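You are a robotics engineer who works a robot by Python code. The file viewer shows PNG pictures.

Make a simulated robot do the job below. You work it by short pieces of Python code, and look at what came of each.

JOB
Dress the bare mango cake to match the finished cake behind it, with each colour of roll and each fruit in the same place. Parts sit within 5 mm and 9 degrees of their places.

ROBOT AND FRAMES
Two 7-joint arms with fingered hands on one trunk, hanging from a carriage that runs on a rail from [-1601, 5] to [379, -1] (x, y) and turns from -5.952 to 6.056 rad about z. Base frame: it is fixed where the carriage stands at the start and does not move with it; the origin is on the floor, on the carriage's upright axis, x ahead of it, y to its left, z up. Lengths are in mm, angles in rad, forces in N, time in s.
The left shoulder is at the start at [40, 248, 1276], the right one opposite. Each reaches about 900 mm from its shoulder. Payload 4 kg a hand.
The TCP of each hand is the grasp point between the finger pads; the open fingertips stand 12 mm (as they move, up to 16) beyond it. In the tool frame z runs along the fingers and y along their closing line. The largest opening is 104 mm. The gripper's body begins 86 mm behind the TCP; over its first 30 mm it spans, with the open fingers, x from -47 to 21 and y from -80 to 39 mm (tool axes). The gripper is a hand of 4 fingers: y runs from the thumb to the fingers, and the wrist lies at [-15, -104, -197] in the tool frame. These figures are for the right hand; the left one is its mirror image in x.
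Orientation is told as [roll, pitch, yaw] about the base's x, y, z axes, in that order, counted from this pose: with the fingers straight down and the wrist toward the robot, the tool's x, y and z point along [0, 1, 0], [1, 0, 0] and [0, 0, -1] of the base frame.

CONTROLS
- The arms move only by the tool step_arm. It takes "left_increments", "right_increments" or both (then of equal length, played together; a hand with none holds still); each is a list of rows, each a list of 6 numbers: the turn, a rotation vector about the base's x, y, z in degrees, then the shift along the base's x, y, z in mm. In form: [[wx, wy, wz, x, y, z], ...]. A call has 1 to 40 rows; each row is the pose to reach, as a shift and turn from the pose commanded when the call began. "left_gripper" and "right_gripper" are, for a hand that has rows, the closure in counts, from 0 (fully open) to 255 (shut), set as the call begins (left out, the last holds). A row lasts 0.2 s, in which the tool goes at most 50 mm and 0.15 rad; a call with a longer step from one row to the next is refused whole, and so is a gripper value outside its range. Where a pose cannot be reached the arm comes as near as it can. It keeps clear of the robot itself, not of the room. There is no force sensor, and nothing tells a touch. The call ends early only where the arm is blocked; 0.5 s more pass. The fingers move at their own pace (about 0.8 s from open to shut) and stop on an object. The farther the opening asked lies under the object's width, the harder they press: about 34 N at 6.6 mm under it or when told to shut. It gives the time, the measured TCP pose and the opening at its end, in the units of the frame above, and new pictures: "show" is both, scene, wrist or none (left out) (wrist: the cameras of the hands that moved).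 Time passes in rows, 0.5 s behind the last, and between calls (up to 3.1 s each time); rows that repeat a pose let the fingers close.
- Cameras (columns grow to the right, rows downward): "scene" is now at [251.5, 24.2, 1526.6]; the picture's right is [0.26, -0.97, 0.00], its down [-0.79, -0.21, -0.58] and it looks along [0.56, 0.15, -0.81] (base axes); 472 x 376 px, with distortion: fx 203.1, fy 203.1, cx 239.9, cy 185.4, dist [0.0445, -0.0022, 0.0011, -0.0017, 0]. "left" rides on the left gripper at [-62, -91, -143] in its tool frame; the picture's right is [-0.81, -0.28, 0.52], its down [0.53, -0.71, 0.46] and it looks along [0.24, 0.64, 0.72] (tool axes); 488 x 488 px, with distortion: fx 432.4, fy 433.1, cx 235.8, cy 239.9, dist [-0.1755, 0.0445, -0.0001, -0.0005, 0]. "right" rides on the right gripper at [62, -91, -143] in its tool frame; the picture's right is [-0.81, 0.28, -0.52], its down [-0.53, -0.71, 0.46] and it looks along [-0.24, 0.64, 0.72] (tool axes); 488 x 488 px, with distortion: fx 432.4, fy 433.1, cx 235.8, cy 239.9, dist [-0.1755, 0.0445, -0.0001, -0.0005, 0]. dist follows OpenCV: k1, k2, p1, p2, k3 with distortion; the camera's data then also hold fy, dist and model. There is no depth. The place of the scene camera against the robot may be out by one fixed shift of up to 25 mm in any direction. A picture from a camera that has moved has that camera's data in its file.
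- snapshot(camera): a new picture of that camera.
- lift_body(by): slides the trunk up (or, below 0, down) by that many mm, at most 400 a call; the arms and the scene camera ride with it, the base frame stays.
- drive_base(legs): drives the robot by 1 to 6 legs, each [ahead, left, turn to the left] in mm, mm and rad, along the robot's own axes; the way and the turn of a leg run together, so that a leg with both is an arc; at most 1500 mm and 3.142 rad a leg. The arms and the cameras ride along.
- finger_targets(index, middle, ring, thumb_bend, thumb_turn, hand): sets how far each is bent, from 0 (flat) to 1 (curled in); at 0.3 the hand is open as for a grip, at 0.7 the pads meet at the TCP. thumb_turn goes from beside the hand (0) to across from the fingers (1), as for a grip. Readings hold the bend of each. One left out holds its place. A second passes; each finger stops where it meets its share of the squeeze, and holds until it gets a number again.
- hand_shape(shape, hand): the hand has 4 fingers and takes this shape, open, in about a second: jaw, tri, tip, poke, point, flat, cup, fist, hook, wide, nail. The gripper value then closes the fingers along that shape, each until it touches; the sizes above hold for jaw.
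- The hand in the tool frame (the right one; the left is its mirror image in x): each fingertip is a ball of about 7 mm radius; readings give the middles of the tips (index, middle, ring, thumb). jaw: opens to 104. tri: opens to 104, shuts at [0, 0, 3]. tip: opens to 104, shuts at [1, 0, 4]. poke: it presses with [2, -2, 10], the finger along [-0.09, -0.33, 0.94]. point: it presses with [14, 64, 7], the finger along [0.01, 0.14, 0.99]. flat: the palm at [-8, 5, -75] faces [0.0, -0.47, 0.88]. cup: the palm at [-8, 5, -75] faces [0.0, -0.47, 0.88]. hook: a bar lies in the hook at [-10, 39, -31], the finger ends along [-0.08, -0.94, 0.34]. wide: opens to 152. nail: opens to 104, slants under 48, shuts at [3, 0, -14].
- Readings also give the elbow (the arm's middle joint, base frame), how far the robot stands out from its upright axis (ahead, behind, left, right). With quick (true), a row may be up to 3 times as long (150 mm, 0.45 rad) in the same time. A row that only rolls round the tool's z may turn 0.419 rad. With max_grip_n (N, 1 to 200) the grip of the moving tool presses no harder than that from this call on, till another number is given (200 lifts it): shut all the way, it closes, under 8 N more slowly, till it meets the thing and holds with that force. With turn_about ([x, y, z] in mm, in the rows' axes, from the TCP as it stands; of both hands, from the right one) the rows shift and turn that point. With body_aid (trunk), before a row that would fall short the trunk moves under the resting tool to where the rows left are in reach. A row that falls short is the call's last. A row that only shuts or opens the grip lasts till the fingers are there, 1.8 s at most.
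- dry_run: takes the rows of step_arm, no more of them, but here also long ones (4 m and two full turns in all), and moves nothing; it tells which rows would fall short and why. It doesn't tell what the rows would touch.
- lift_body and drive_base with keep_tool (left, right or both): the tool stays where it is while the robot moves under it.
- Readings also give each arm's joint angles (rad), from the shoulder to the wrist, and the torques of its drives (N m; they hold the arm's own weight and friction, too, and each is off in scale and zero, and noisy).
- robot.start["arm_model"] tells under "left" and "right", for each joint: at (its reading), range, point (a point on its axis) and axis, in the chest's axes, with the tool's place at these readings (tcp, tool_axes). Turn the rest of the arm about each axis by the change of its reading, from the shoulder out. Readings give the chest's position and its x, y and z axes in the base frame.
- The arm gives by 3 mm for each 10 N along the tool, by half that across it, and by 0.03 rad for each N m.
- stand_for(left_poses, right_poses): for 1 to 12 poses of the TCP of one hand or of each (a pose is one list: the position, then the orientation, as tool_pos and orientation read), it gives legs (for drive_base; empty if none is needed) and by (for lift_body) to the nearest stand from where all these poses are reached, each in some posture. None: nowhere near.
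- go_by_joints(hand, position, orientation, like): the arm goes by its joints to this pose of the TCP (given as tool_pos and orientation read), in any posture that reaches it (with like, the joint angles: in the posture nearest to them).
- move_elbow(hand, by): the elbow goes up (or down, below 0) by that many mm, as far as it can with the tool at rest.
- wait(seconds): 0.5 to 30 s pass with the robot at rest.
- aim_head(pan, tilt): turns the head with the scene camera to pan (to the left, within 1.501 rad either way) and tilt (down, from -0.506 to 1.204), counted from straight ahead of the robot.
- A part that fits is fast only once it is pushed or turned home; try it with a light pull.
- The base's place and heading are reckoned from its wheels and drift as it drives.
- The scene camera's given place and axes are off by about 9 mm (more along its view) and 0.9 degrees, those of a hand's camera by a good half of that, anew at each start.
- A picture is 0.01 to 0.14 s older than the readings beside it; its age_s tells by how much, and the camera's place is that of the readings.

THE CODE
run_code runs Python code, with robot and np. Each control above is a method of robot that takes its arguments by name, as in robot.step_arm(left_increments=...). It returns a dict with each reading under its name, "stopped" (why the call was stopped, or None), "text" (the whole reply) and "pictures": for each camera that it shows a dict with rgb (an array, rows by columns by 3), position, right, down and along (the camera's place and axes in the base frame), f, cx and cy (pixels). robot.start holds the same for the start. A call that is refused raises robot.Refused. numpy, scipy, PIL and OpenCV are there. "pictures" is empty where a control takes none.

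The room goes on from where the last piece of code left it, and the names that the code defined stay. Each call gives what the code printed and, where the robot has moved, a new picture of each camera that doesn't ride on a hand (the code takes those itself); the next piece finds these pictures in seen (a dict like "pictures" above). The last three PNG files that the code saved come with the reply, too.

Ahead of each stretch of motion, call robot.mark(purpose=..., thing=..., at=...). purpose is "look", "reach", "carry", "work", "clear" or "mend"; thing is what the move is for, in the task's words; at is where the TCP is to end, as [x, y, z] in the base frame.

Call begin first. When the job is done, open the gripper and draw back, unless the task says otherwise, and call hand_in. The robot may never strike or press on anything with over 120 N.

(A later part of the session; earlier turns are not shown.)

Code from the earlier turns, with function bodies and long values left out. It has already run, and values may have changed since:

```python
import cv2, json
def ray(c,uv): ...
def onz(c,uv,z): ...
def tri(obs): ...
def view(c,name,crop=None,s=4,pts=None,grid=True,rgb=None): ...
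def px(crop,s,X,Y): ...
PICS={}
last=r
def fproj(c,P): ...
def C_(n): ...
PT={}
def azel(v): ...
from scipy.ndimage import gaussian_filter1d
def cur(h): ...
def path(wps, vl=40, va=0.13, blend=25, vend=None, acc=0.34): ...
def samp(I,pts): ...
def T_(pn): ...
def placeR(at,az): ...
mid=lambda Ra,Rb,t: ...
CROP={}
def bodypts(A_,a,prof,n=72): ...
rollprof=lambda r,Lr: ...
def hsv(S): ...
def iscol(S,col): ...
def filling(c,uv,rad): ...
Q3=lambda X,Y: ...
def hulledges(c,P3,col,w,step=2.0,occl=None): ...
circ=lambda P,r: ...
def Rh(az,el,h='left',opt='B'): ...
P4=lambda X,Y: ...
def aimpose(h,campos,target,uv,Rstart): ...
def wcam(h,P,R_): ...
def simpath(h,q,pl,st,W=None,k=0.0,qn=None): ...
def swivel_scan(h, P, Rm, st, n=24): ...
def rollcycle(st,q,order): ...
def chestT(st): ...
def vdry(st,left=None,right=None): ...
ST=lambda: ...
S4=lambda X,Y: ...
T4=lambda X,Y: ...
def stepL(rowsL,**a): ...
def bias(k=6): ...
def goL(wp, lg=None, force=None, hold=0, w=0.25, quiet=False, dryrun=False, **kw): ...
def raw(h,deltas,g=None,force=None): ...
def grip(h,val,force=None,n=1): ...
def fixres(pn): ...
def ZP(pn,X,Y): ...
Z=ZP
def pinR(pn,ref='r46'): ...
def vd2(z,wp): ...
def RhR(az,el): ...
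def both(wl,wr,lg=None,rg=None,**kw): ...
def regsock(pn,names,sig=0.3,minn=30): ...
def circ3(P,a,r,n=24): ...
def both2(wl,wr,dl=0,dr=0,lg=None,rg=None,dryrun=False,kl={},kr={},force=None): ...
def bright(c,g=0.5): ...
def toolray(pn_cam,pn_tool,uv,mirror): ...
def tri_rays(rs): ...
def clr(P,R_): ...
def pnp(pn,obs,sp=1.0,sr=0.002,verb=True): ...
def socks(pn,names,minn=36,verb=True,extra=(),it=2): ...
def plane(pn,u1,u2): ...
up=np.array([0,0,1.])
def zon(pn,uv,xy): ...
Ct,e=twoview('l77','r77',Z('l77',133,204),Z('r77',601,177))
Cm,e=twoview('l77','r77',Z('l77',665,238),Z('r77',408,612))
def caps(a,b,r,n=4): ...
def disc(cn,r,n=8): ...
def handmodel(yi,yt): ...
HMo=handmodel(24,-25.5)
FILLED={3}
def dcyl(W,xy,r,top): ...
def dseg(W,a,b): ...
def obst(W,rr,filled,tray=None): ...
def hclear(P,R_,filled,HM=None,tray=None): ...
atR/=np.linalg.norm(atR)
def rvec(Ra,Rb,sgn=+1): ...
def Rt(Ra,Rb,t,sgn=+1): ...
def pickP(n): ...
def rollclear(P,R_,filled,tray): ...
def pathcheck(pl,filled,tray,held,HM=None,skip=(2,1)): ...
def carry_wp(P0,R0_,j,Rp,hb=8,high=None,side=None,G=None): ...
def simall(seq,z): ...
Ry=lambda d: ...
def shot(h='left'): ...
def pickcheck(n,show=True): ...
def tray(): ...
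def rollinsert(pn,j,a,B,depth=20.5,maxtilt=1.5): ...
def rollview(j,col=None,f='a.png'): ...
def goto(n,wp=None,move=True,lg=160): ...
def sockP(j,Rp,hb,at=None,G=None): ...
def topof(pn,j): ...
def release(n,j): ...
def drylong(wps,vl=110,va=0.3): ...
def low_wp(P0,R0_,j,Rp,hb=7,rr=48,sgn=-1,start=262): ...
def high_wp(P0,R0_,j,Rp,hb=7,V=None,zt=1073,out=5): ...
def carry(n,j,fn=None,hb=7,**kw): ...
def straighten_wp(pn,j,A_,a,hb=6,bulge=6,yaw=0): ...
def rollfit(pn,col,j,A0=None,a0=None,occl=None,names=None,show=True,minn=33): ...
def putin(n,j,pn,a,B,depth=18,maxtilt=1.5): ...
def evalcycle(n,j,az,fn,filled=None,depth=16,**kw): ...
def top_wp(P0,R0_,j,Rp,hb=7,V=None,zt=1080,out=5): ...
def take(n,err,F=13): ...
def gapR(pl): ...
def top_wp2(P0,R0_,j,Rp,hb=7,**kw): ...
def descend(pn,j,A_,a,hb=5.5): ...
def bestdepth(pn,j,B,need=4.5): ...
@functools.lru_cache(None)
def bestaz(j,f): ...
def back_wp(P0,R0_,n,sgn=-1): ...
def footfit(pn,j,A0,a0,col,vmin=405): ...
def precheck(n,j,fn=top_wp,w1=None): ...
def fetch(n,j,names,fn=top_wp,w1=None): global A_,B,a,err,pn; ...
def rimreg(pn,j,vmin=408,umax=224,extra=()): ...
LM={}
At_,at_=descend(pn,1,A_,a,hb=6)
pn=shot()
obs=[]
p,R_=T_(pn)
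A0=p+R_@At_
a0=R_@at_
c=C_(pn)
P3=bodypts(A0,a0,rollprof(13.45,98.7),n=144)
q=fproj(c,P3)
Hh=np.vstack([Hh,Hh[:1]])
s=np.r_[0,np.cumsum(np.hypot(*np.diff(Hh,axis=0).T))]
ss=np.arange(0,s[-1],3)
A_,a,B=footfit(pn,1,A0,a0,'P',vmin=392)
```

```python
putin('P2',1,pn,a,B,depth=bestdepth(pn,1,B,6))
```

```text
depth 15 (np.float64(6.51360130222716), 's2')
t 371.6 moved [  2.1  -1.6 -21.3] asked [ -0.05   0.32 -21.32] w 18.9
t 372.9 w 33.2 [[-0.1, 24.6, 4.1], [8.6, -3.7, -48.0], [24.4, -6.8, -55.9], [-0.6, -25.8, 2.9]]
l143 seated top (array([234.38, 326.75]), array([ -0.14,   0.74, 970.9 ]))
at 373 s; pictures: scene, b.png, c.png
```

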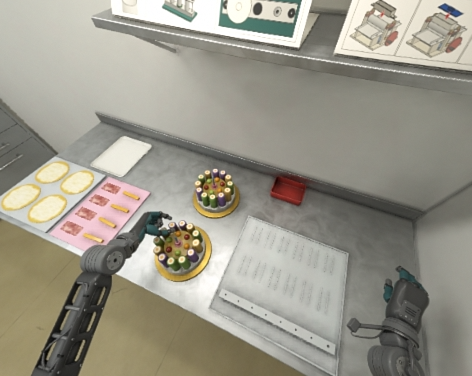

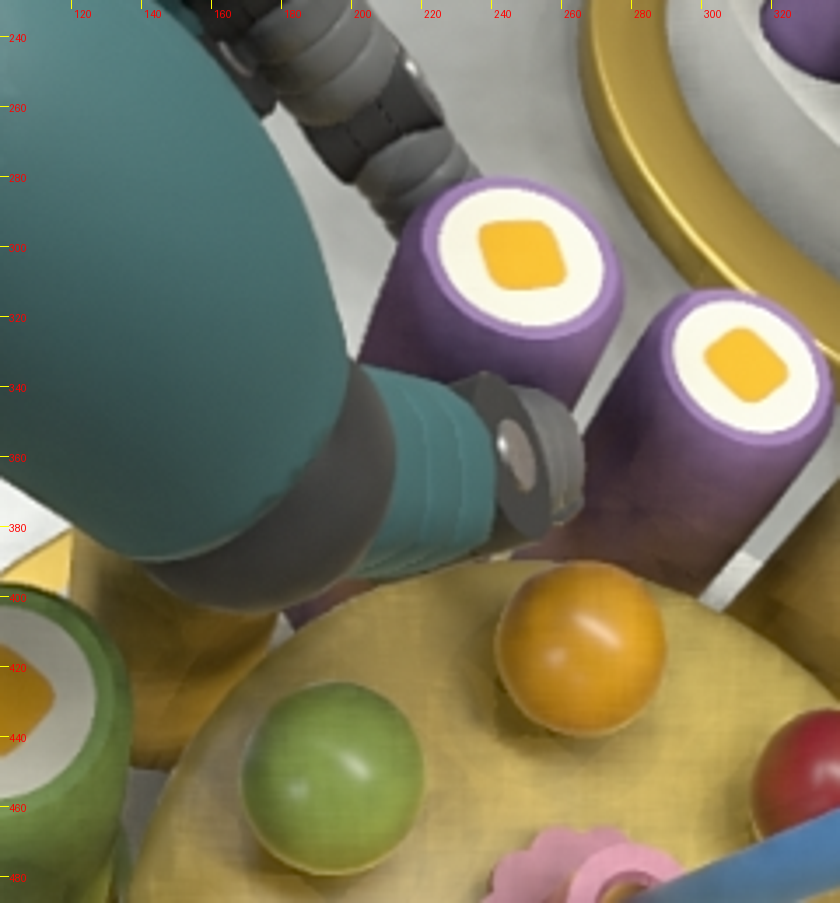

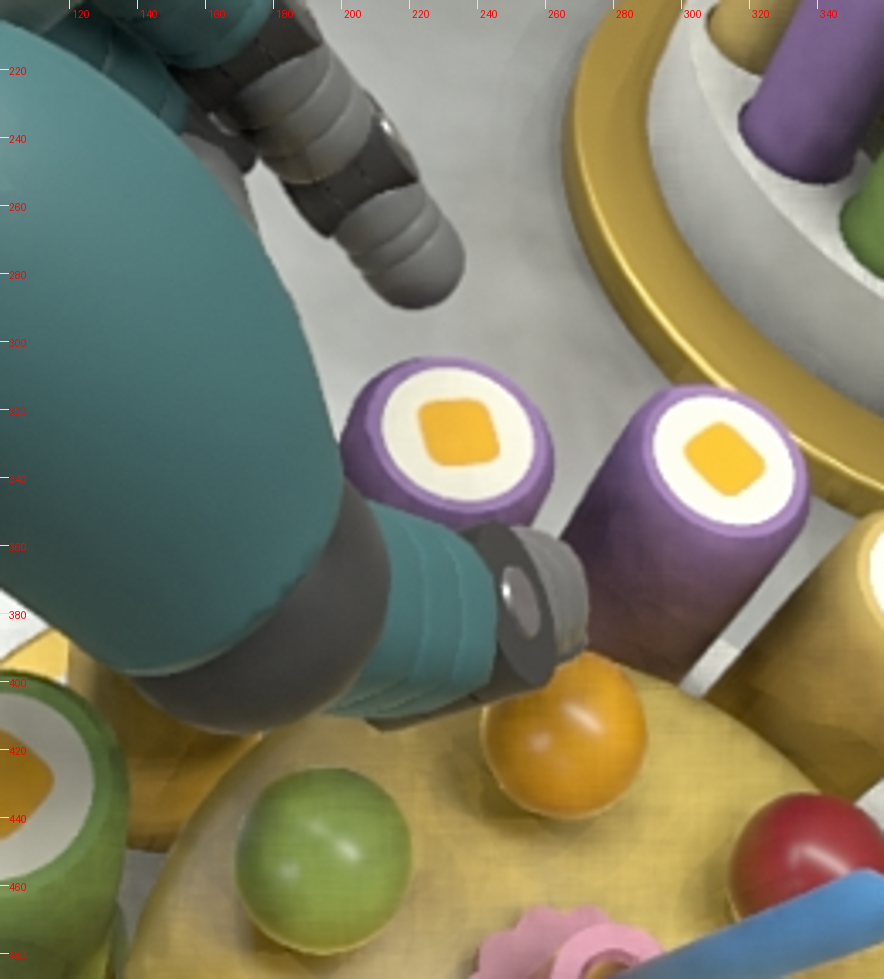

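```python
P0,R0_=cur('left'); ringpts=np.vstack([circ3(PT['c']*[1,1,0]+[0,0,973],up,80,12),circ3(PT['c']*[1,1,0]+[0,0,904],up,88,12),[749,349,1018]])
for P in((740,500,1060),(720,520,1070),(700,520,1060),(730,540,1080),(760,520,1080)):
    for az in(290,300,316):
        Rk=placeR(atR,az); u=fproj(wcam('left',np.array(P,float),Rk),ringpts); wp=[(P0+[0,6,62],R0_),(np.array(P,float),Rk)]
        s=simpath('left',last['left_joint angles'],path([cur('left')]+wp),ST())
        print(P,az,np.round(u.min(0)),np.round(u.max(0)),np.round(s[-1][0],2),np.round(s[-1][1]),round(max(x[2] for x in s)))
```

```text
(740, 500, 1060) 290 [270. 318.] [534. 586.] [-0.4   0.64  0.61  1.87  1.46 -1.12  0.14] [ 279.  448. 1137.] 0
(740, 500, 1060) 300 [264. 347.] [549. 637.] [-0.45  0.56  0.64  1.98  1.3  -1.03  0.33] [ 262.  427. 1129.] 0
(740, 500, 1060) 316 [248. 400.] [566. 746.] [-0.48  0.42  0.63  2.14  0.95 -0.96  0.66] [ 249.  385. 1110.] 0
(720, 520, 1070) 290 [292. 309.] [537. 556.] [-0.43  0.64  0.69  1.86  1.52 -1.17  0.1 ] [ 269.  450. 1143.] 0
(720, 520, 1070) 300 [293. 340.] [557. 607.] [-0.49  0.57  0.72  1.97  1.37 -1.07  0.28] [ 252.  428. 1134.] 0
(720, 520, 1070) 316 [284. 398.] [585. 708.] [-0.52  0.43  0.72  2.13  1.04 -0.98  0.61] [ 237.  389. 1118.] 0
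(700, 520, 1060) 290 [295. 281.] [537. 523.] [-0.5   0.61  0.73  1.87  1.55 -1.16  0.06] [ 253.  441. 1144.] 0
(700, 520, 1060) 300 [302. 312.] [561. 572.] [-0.55  0.54  0.75  1.98  1.41 -1.06  0.23] [ 235.  419. 1137.] 0
(700, 520, 1060) 316 [301. 369.] [594. 662.] [-0.59  0.4   0.75  2.14  1.09 -0.95  0.56] [ 218.  379. 1124.] 0
(730, 540, 1080) 290 [312. 330.] [553. 574.] [-0.37  0.68  0.69  1.79  1.53 -1.2   0.1 ] [ 286.  462. 1146.] 0
(730, 540, 1080) 300 [313. 365.] [575. 633.] [-0.43  0.61  0.72  1.9   1.39 -1.1   0.28] [ 268.  441. 1137.] 0
(730, 540, 1080) 316 [298. 429.] [620. 789.] [-0.47  0.48  0.73  2.08  1.07 -1.01  0.6 ] [ 252.  404. 1119.] 0
(760, 520, 1080) 290 [287. 360.] [546. 624.] [-0.3   0.69  0.6   1.8   1.47 -1.17  0.16] [ 304.  463. 1141.] 0
(760, 520, 1080) 300 [278. 392.] [561. 687.] [-0.36  0.62  0.63  1.91  1.31 -1.08  0.35] [ 287.  444. 1131.] 0
(760, 520, 1080) 316 [252. 452.] [593. 896.] [-0.39  0.48  0.64  2.08  0.96 -1.02  0.68] [ 274.  405. 1109.] 0
at 373 s; pictures: none, as the robot has not moved
```

```python
out=[]
for x in(640,670,700,730):
  for y in(440,470,500,530):
    for z in(1060,1100,1140):
      for az in(255,270,285,300):
        P=np.array([x,y,z],float); Rk=placeR(atR,az); u=fproj(wcam('left',P,Rk),ringpts)
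        if u.max()<482 and u[:,0].min()>262 and u[:,1].min()>10: out.append((round(np.linalg.norm(P-P0)+3*(316-az)),x,y,z,az,np.round(u.min(0)),np.round(u.max(0))))
for o in sorted(out,key=lambda o:o[0])[:8]:
    Rk=placeR(atR,o[4]); wp=[(P0+[0,6,66],R0_),(np.array(o[1:4],float),Rk)]; pl=path([cur('left')]+wp); s=simpath('left',last['left_joint angles'],pl,ST())
    print(o,goL(wp,dryrun=True),np.round(s[-1][0],2),np.round(s[-1][1]),'%.0f %s'%min(hclear(P,R_,FILLED,HMo) for P,R_ in pl[1:]))
```

```text
(323, 640, 530, 1100, 285, array([281., 250.]), array([477., 442.])) True [-0.6   0.6   0.93  1.92  1.69 -1.34 -0.02] [ 226.  437. 1157.] 32 s1
(329, 670, 530, 1060, 270, array([264., 207.]), array([477., 412.])) True [-0.42  0.74  0.7   1.66  1.76 -1.43 -0.26] [ 279.  474. 1161.] 33 s1
(333, 700, 530, 1100, 270, array([263., 260.]), array([468., 463.])) True [-0.32  0.8   0.67  1.66  1.74 -1.46 -0.16] [ 304.  489. 1167.] 33 s1
(346, 640, 530, 1140, 285, array([270., 276.]), array([453., 457.])) True [-0.57  0.63  0.99  1.96  1.7  -1.4   0.07] [ 232.  446. 1160.] 34 s1
at 373 s; pictures: scene
```

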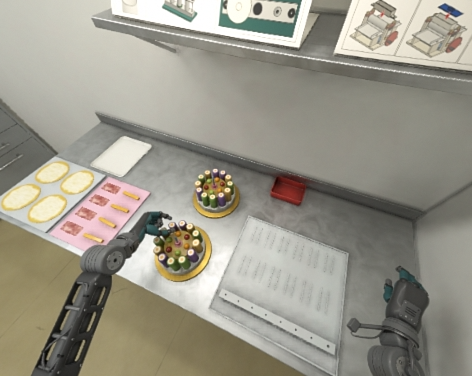

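```python
Rk=placeR(atR,284); Pk=np.array([642,530,1098.]); wp=[(P0+[0,6,66],R0_),(Pk,Rk)]
robot.mark(purpose='clear',thing='dressed cake',at=[float(v) for v in Pk])
goL(wp)
pf=shot(); c=C_(pf); view(c,'a.png',None,2); view(c,'b.png',(270,235,488,455),4.5)
sc=robot.snapshot(camera='scene')['pictures']['scene']; view(sc,'c.png',(135,155,265,295),7,rgb=bright(sc,0.9))
```

```text
t 375.4 rows 10 err [ 1.2 -1.1  1.7] [ 0.3  -0.16 -0.09] w 33.3 elbow [226.8, 439.7, 1158.9] q [-0.597, 0.613, 0.92, 1.908, 1.698, -1.342, -0.035]
at 375 s; pictures: scene, a.png, b.png, c.png
```

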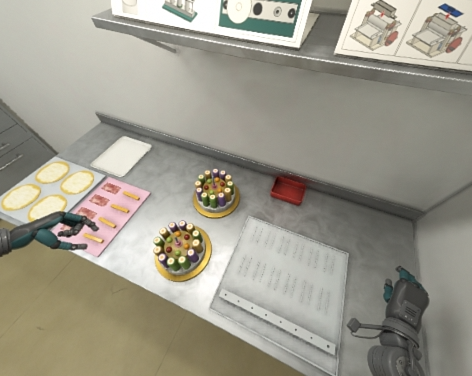

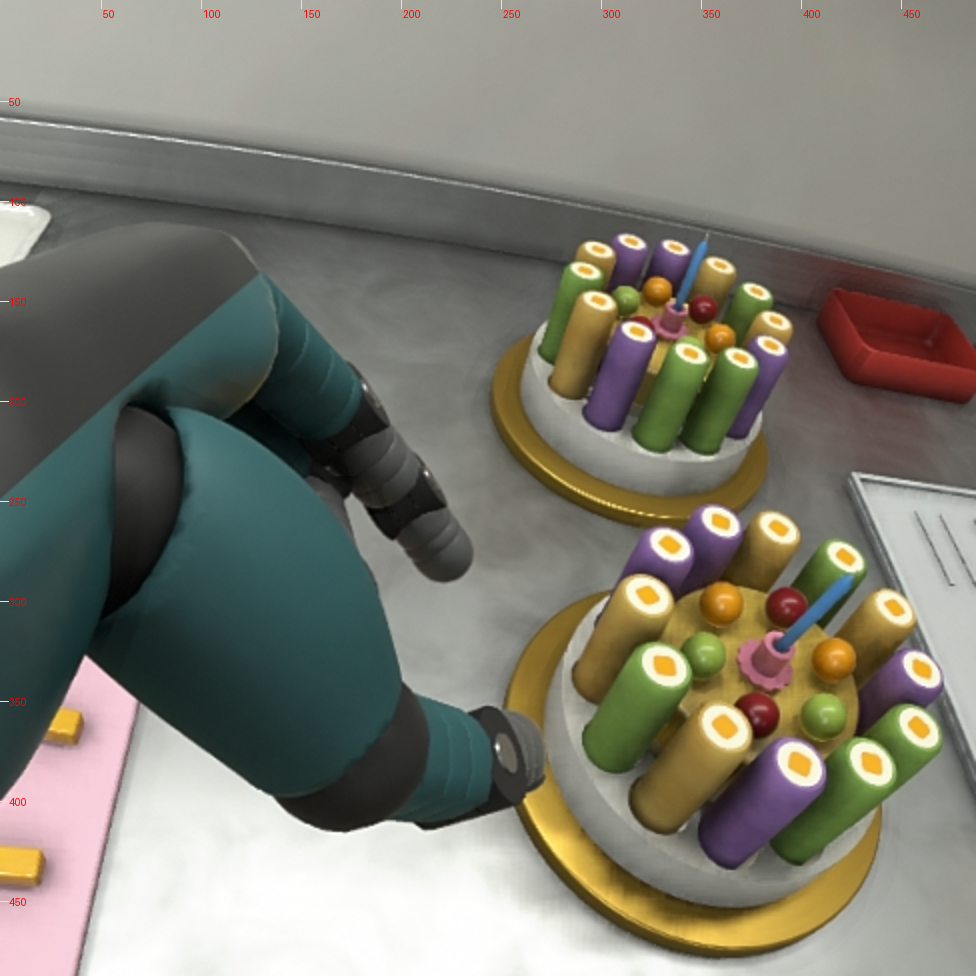

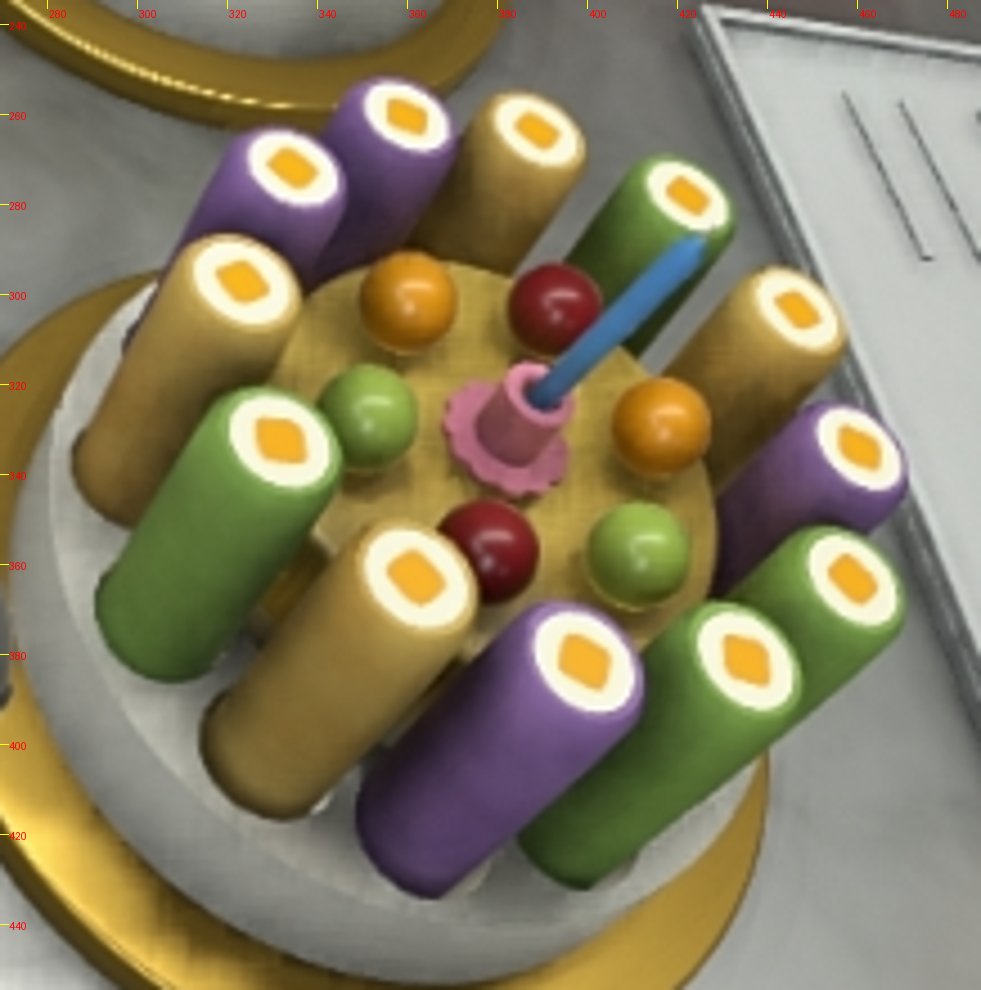

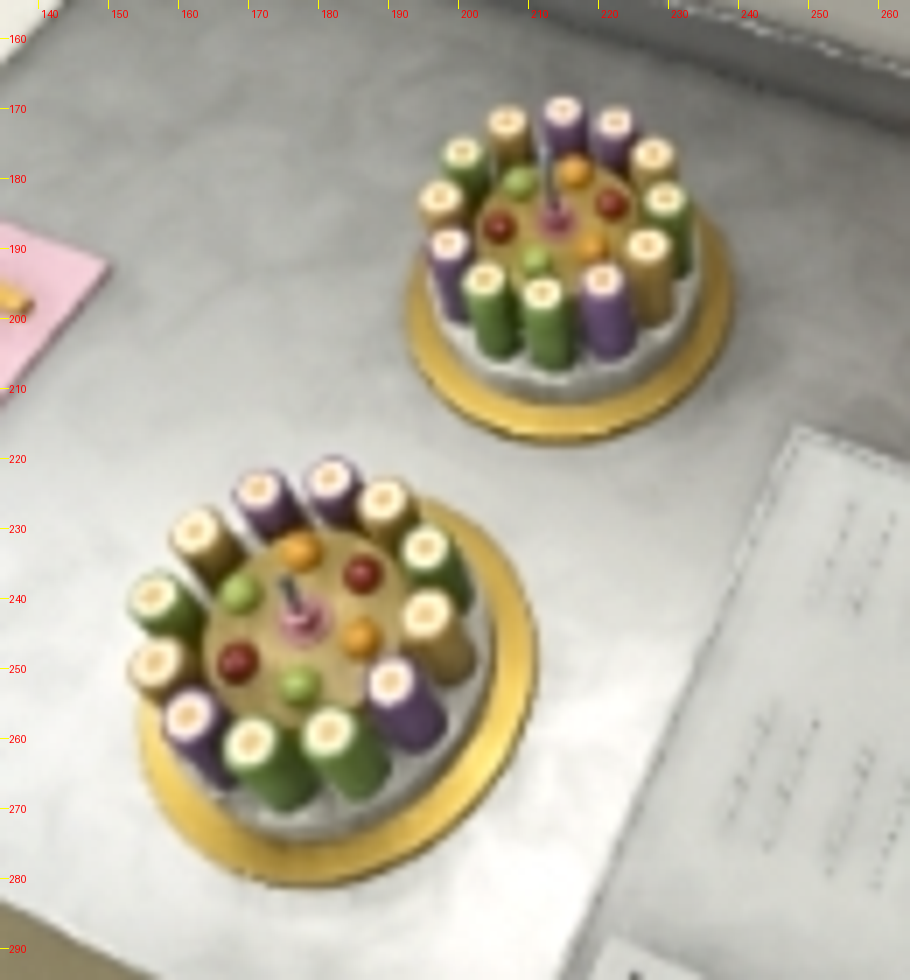

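```python
c=C_(pf); obs=[]
for n in('fg1','fg2','fp1','fp2','fy2','fg3','fy3','fp3','fp4','fy4','fg4','fy1'):
    u0=fproj(c,PT[n])[0]; u=filling(c,u0,6); obs.append((PT[n],u,0.4))
for j in(0,11): obs.append((LM[j],filling(c,fproj(c,LM[j])[0],10),0.4))
pnp(pf,obs); c=C_(pf)
for j in range(12):
    S=PT['s%d'%j]; u=filling(c,fproj(c,S*[1,1,0]+[0,0,972.4])[0],10); print('s%d'%j,np.round((np.ravel(onz(c,u,972.4))-S)[:2],1),end='; ')
print()
cB=(270,235,488,455)
for j,(X,Y,col) in enumerate(((408,302,'o'),(367,415,'g'),(488,551,'r'),(639,554,'g'),(661,426,'o'),(554,309,'r'))):
    print('k%d'%j,np.round((np.ravel(onz(c,px(cB,4.5,X,Y),953))-PT['k%d'%j])[:2],1),end='; ')
print()
for q,cr_ in((pf,(365,270,440,350)),('l129',(295,355,420,488)),('l117',(235,180,315,310))):
    s=1000/(cr_[3]-cr_[1]); CROP[q]=(cr_,s); view(C_(q),{pf:'a.png','l129':'b.png','l117':'c.png'}[q],cr_,s,pts=fproj(C_(q),[Ct,Cm,PT['c']+[0,0,71],PT['c']+[0,0,20.2]]))
```

```text
l144 pn [-0.57 -0.72  0.01] [-0.01  0.03 -0.01] res px [0.07 0.28 0.14 0.26 0.12 0.07 0.2  0.16 0.36 0.26 0.14 0.35 0.15 0.17]
s0 [-0.3 -0.6]; s1 [-0.4  0.4]; s2 [-0.7  0.8]; s3 [-1.8  1. ]; s4 [ 0.9 -1.2]; s5 [1.7 0.3]; s6 [1.3 0.9]; s7 [ 0.3 -0.5]; s8 [0.1 1.1]; s9 [0.1 0.9]; s10 [ 0.4 -0.5]; s11 [-1.2  2.1]; 
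k0 [-0.2  0.6]; k1 [0.7 0.5]; k2 [ 0.2 -0.2]; k3 [-0.2  0.4]; k4 [0.4 0.9]; k5 [ 0.1 -0.4];
at 375 s; pictures: a.png, b.png, c.png
```

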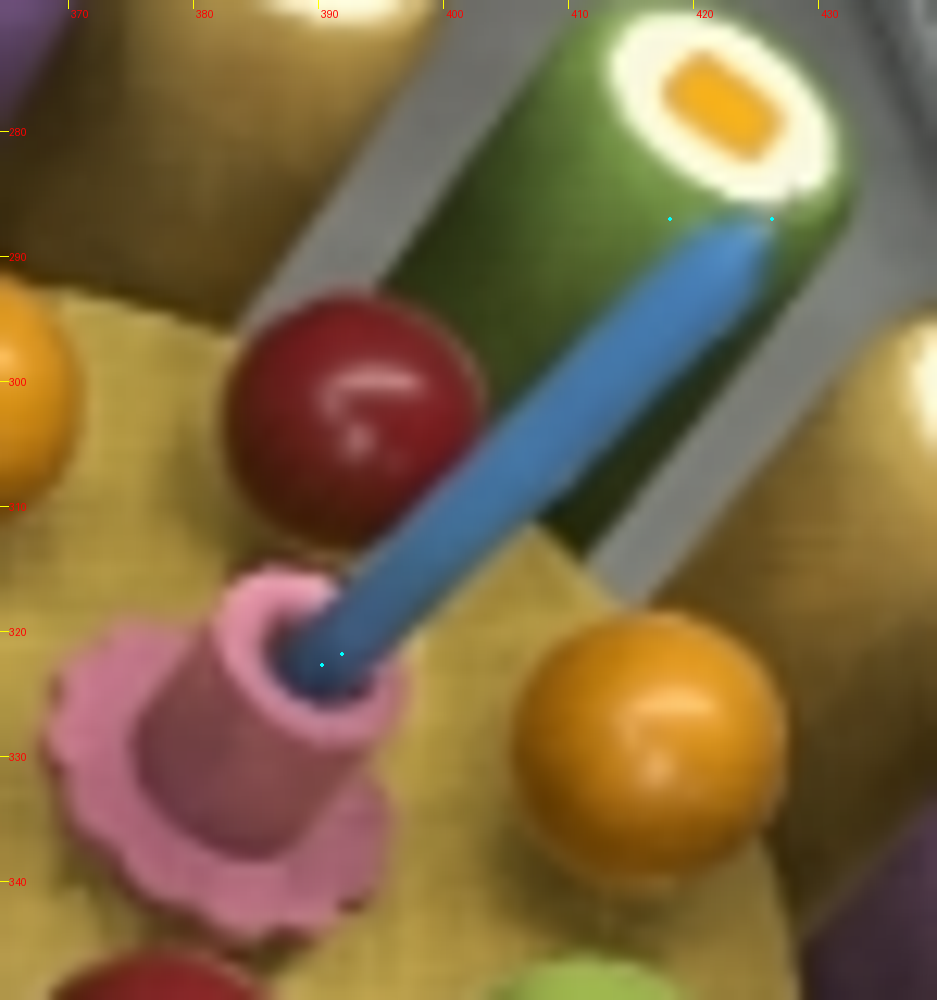

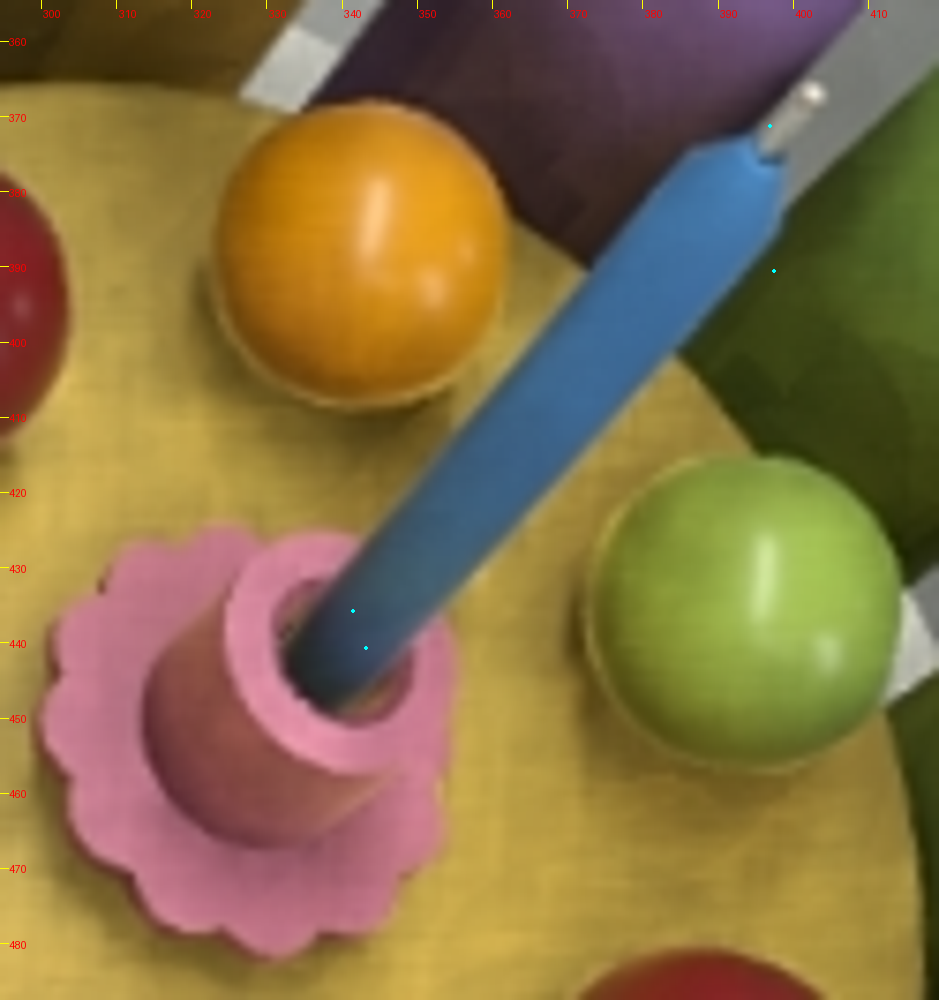

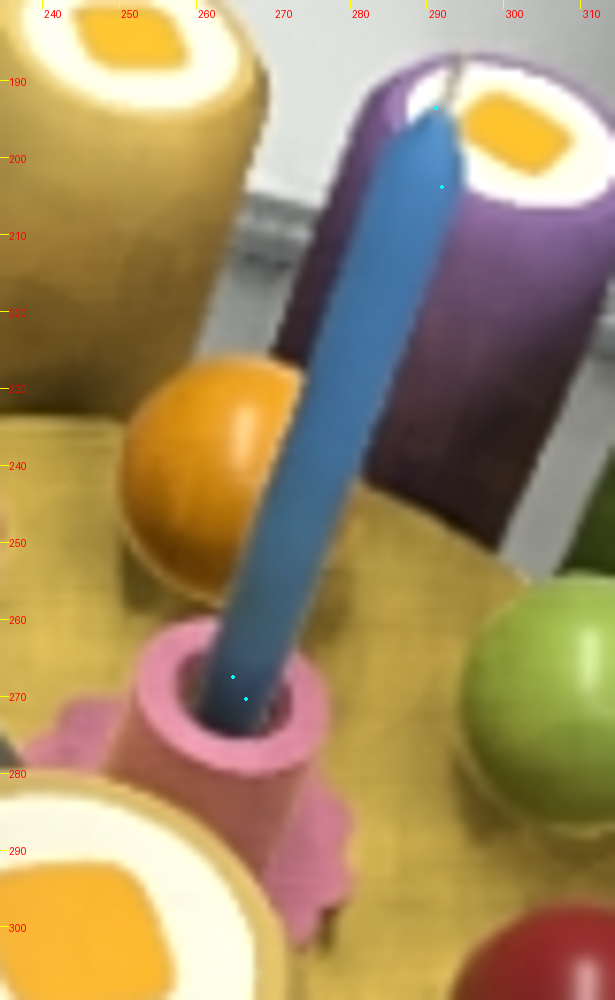

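```python
T3,e=tri([(C_(pf),Z(pf,763,224)),(C_('l129'),Z('l129',768,153)),(C_('l117'),Z('l117',445,116))]); print('tip - centre',T3-PT['c'],e)
M3,e=tri([(C_(pf),Z(pf,311,655)),(C_('l129'),Z('l129',340,653)),(C_('l117'),Z('l117',233,696))]); print('mouth - centre',M3-PT['c'],e,azel(T3-M3))
Ns=np.array([plane(pf,Z(pf,365,612),Z(pf,722,268)),plane('l129',Z('l129',400,570),Z('l129',728,198)),plane('l117',Z('l117',256,635),Z('l117',424,172))])
v=np.linalg.svd(Ns)[2][-1]; v*=np.sign(v[2]); print('axis by edges',azel(v),np.linalg.svd(Ns)[1])
print('candle middle off by',(T3-v*32-PT['c'])[:2], 'holder lean',azel(M3-PT['c']))
```

```text
tip - centre [ 0.5  -7.14 70.93] [array([-0.19, -0.02]), array([ 1.04, -0.86]), array([-0.51,  0.51])]
mouth - centre [ 1.15  0.44 20.  ] [array([ 0.04, -0.15]), array([ 0.8 , -0.58]), array([-0.43,  0.7 ])] [-94.9, 81.5, 51.5]
axis by edges [-96.4, 82.2, 1.0] [1.53 0.81 0.01]
candle middle off by [ 0.99 -2.8 ] holder lean [20.8, 86.5, 20.0]
at 375 s; pictures: none, as the robot has not moved
```

```python
def candleplane(q,T0,v0,t0=6,t1=42):
    c=C_(q); I=np.asarray(c['rgb'],float)/255; ts=np.arange(t0,t1,1.0); ctr=fproj(c,T0-ts[:,None]*v0); tg=np.gradient(ctr,axis=0); tg/=np.linalg.norm(tg,axis=1,keepdims=True); n=np.c_[-tg[:,1],tg[:,0]]
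    D=np.linalg.norm(T0-ts[:,None]*v0-c['position'],axis=1); M=[]
    for u,nn,d in zip(ctr,n,D):
        rp=3*c['f']/d
        if u.min()<rp+8 or u.max()>487-rp-8: continue
        t=np.arange(-rp-7,rp+7.01,0.25); S=samp(I**1.7,(u+t[:,None]*nn)[None])[0]; b=(S[:,2]-S[:,0])/(S.sum(1)+0.03); m=b>0.25
        if m.sum()*0.25<1.3*rp or m.sum()*0.25>2.5*rp: continue
        G=np.linalg.norm(gaussian_filter1d(S,2.5,axis=0,order=1,mode='nearest'),axis=1); i0,i1=np.where(m)[0][[0,-1]]; e=[]
        for i in(i0,i1): lo,hi=max(0,i-7),min(len(t),i+8); e.append(t[lo+G[lo:hi].argmax()])
        if abs((e[1]-e[0])-2*rp)<1.3: M.append(u+nn*(e[0]+e[1])/2)
    if len(M)<12: return None
    Dr=ray(c,np.array(M)); N=np.linalg.svd(Dr)[2][-1]; r=Dr@N*c['f']; k=np.abs(r)<0.6; N=np.linalg.svd(Dr[k])[2][-1]; return N,k.sum(),np.std(Dr[k]@N*c['f'])
Ns=[]
for q in ['l77','l85','l86','l117','l118','l119','l123','l124','l129','l130','l131','l134','l135',pf]:
    if q not in PICS: continue
    try: r=candleplane(q,T3,v)
    except Exception as ex: r=None
    if r: Ns.append((q,)+r)
W=np.array([x[1]*x[2]**1.5 for x in Ns]); v2=np.linalg.svd(W)[2][-1]; v2*=np.sign(v2[2]); print(azel(v2))
for q,N,k,sd in Ns: print(q,k,round(sd,2),'normal heading %.0f'%np.degrees(np.arctan2(N[1],N[0])),'resid deg %.2f'%np.degrees(N@v2))
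```

```text
[-91.1, 82.5, 1.0]
l77 27 0.09 normal heading -40 resid deg 0.30
l85 24 0.12 normal heading -27 resid deg -0.19
l86 24 0.09 normal heading -27 resid deg -0.31
l117 28 0.1 normal heading 172 resid deg -0.14
l118 32 0.13 normal heading -8 resid deg 0.08
l119 33 0.12 normal heading -8 resid deg -0.03
l129 24 0.07 normal heading -27 resid deg 0.05
l130 14 0.05 normal heading 153 resid deg 0.21
l131 17 0.07 normal heading 153 resid deg 0.07
l134 19 0.08 normal heading 174 resid deg 0.20
l135 20 0.06 normal heading -4 resid deg -0.30
l144 35 0.1 normal heading 41 resid deg 0.03
at 375 s; pictures: none, as the robot has not moved
```

```python
fs=[]
for q,f in(('l77','a.png'),('l119','b.png'),('l131','c.png')):
    c=C_(q); u=fproj(c,PT['c']+[0,0,12])[0]; w=40; cr_=(int(u[0])-w,int(u[1])-w,int(u[0])+w,min(488,int(u[1])+w)); CROP[q+'h']=(cr_,12)
    off=[0.26,-1.35,0] if q=='l77' else [0,0,0]
    view(c,f,cr_,12,pts=fproj(c,np.vstack([circ3(PT['c']+off+[0,0,20.2],up,7.4),circ3(PT['c']+off+[0,0,4.6],up,7.4),circ3(PT['c']+off+[0,0,4.6],up,13.7)])))
```

```text
at 375 s; pictures: a.png, b.png, c.png
```

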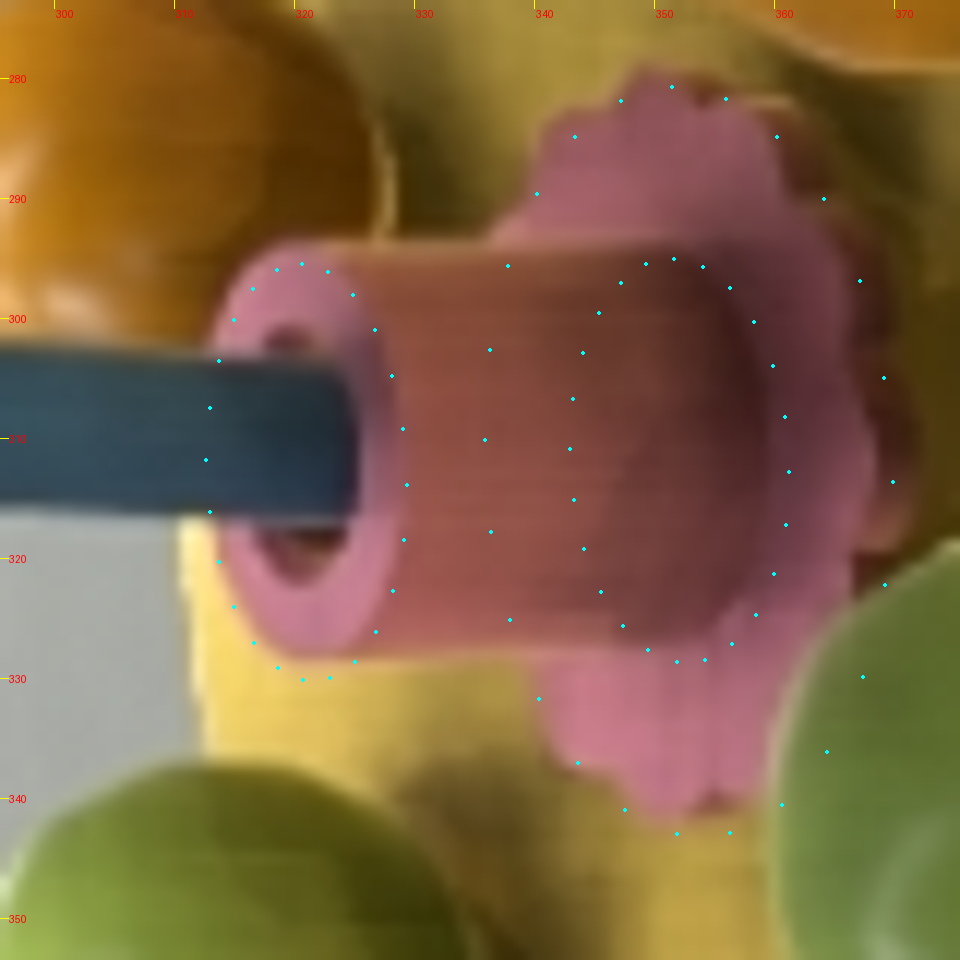

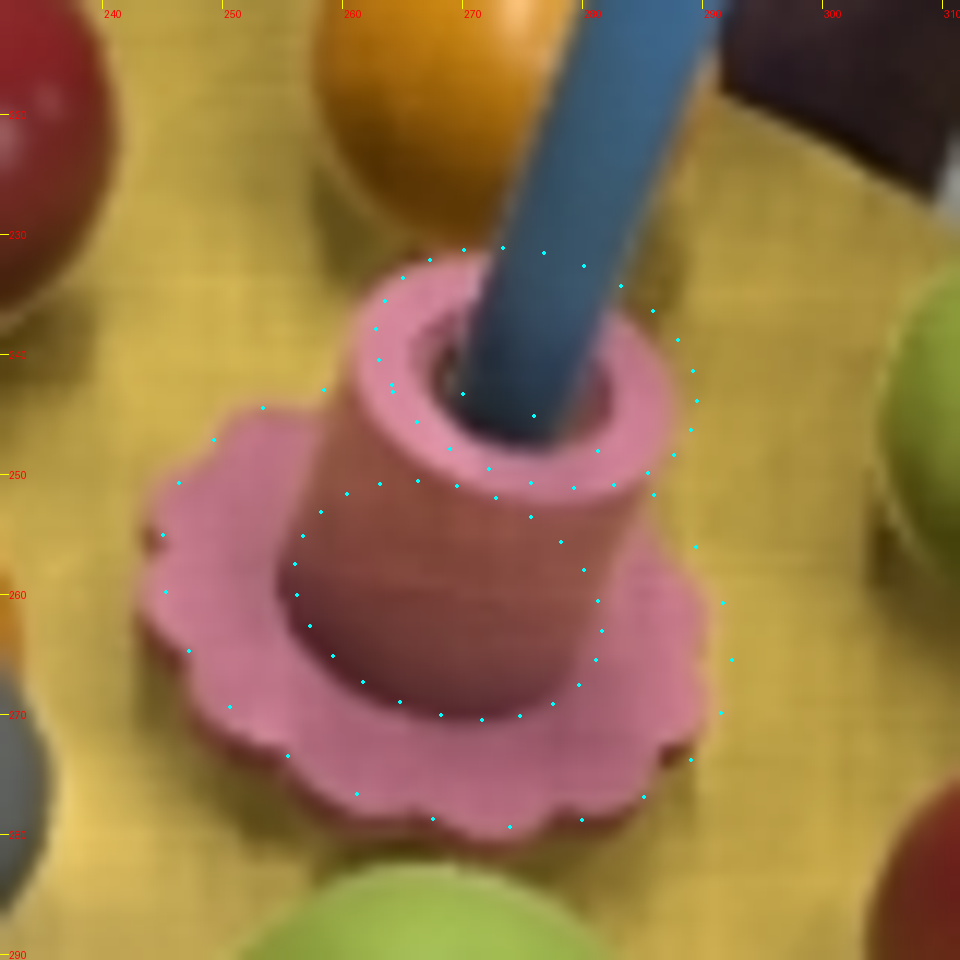

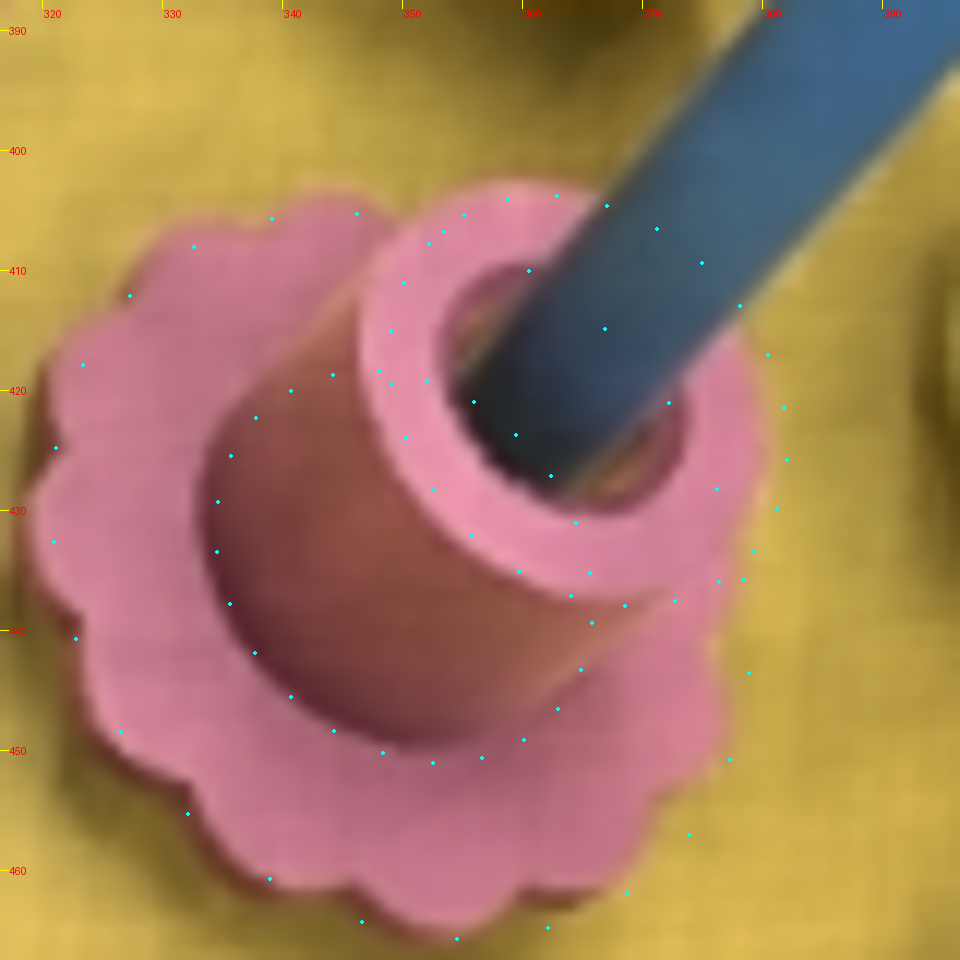

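```python
tipI=np.array(last['left_fingertips'][0]); Rn=placeR(atR,205); Bs=PT['c']+[0.8,-20.5,58.5]; Pn=Bs-Rn@tipI; P0,R0_=cur('left')
wp=[(Pn+[-25,45,62],mid(R0_,Rn,0.85)),(Pn+[0,-1,36],Rn),(Pn,Rn)]; pl=path([cur('left')]+wp,vend=0.12)
HMn=handmodel(24.6,-25.8); print(len(pl),[('%.0f%s'%hclear(P,R_,FILLED,HMn)) for P,R_ in pl]); print(goL(wp+[(Pn+[0,11,0],Rn)],dryrun=True),Pn)
s=simpath('left',last['left_joint angles'],pl,ST()); print(s[-1])
W=Pn+[0,11,0]+HMn[0]@Rn.T; d=dseg(W,PT['c']+[1,1.3,8],PT['c']+[1,0.5,76])-3-HMn[1]; k=np.argsort(d)[:5]; print(HMn[0][k],d[k])
```

```text
17 ['157s3', '147s3', '134s3', '123s3', '112s3', '104s3', '98s3', '90candle', '75candle', '62candle', '48candle', '29candle', '15candle', '5candle', '2candle', '3candle', '3candle']
True [ 741.6   358.94 1004.89]
(array([ 0.43,  0.71, -0.33,  1.28,  1.69, -1.88, -0.77]), array([ 482.69,  469.27, 1159.21]), np.float64(1.0909756954708608e-09))
[[ -0.3   24.6    4.  ]
 [ -1.53  25.89  -2.83]
 [ -2.77  27.18  -9.67]
 [ -4.    28.48 -16.5 ]
 [ -4.    28.48 -16.5 ]] [0.26 0.61 2.42 4.22 5.22]
at 375 s; pictures: scene
```

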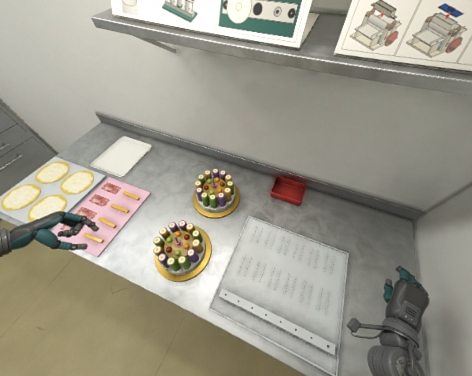

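```python
robot.mark(purpose='mend',thing='blue candle (leans in its holder)',at=[float(v) for v in Pn+[0,10,0]])
goL(wp,vend=0.12)
pn=shot(); c=C_(pn); TOP={j:np.ravel(onz(C_(pf),filling(C_(pf),fproj(C_(pf),PT['s%d'%j]*[1,1,0]+[0,0,972.4])[0],10),972.4)) for j in range(12)}
def regtops(q,js):
    c=C_(q); obs=[]
    for j in js:
        u0=fproj(c,TOP[j])[0]
        if u0.min()<20 or u0.max()>468: continue
        u=filling(c,u0,14)
        if np.linalg.norm(u-u0)<5: obs.append((TOP[j],u,0.4))
    pnp(q,obs)
regtops(pn,(3,4,5,6,7)); c=C_(pn); p,R_=T_(pn); ballI=p+R_@np.array(last['left_fingertips'][0]); print('index ball - centre',ballI-PT['c'])
view(c,'a.png',None,2,pts=fproj(c,[T3,ballI,PT['c']+[1,1.3,71]])); CROP[pn]=((170,250,310,400),6.5); view(c,'b.png',*CROP[pn],pts=fproj(c,[T3,ballI,PT['c']+[1,1.3,71]]))
```

```text
t 379.1 rows 17 err [-0.5   0.56 -2.19] [-0.14  0.29  0.25] w 33.3 elbow [482.0, 482.2, 1172.4] q [0.457, 0.775, -0.433, 1.283, 1.78, -1.817, -0.775]
l145 pn [ 0.28 -0.66  0.24] [-0.03 -0.01  0.  ] res px [0.07 0.02 0.09 0.05]
index ball - centre [  0.91 -21.12  57.9 ]
at 379 s; pictures: scene, a.png, b.png
```

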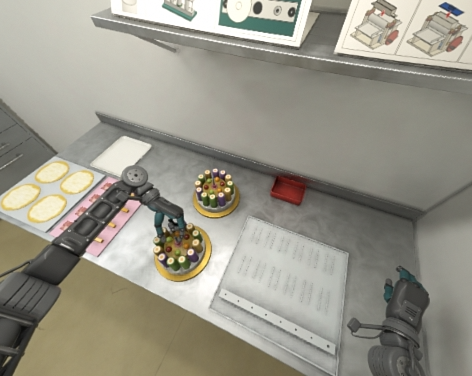

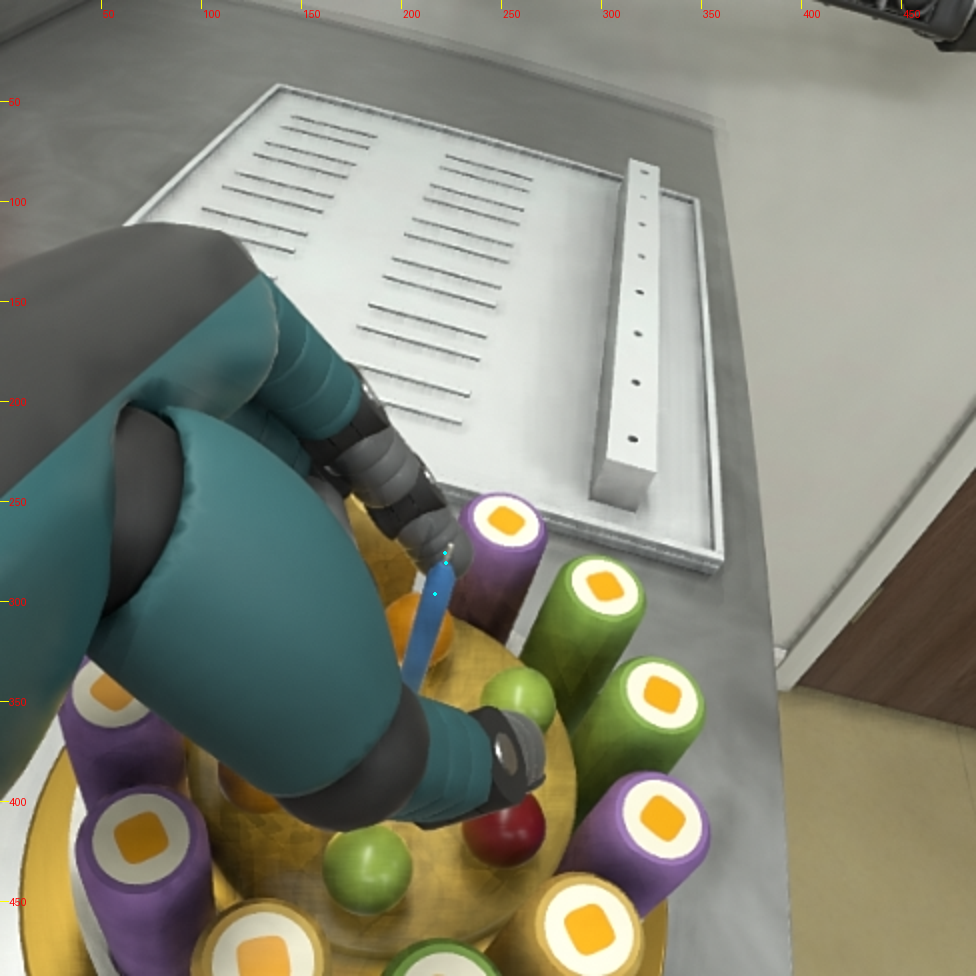

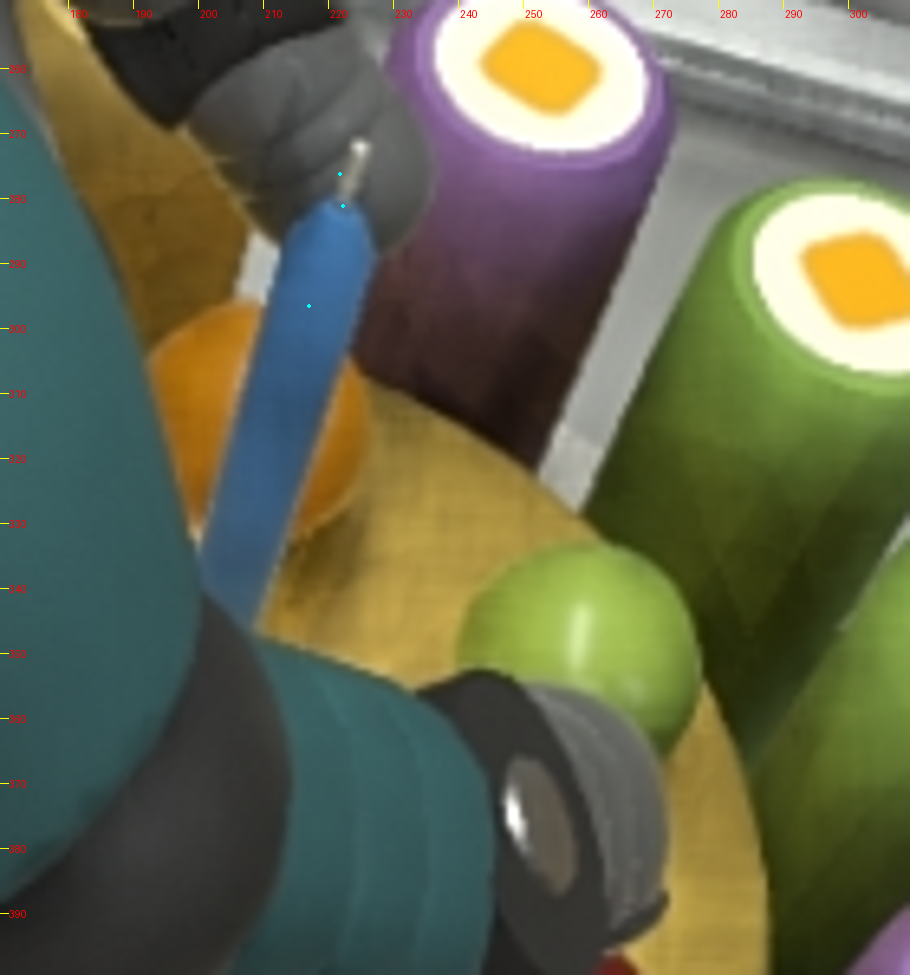

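```python
import inspect
print(cur('left'))
```

```text
(array([ 741.1,  359.5, 1002.7]), array([[ 0.63,  0.44, -0.64],
       [ 0.31, -0.9 , -0.3 ],
       [-0.71, -0.01, -0.71]]))
at 379 s; pictures: none, as the robot has not moved
```

```python
raw('left',[[0,3,0],[0,6,0],[0,8.5,0],[0,10.5,0],[0,11.3,0]])
pn=shot(); regtops(pn,(3,4,5,6,7)); c=C_(pn)
up=PT['c']+np.array([1,1.3,71.]); ln=PT['c']+np.array([0.5,-7.1,70.9])
print(pn,fproj(c,up),fproj(c,ln))
u=fproj(c,up)[0]
view(c,'a.png',(u[0]-70,u[1]-50,u[0]+80,u[1]+110),6,pts=np.vstack([fproj(c,up),fproj(c,ln)]))
view(c,'b.png',None,2)
```

```text
t 380.4 moved [ 1.5 12.2  2.9] asked [ 0.  11.3  0. ] w 33.3
l146 pn [ 0.05 -0.24 -0.14] [-0.01 -0.   -0.02] res px [0.07 0.07 0.06 0.12]
l146 [[222.43 276.13]] [[227.12 262.22]]
at 380 s; pictures: scene, a.png, b.png
```

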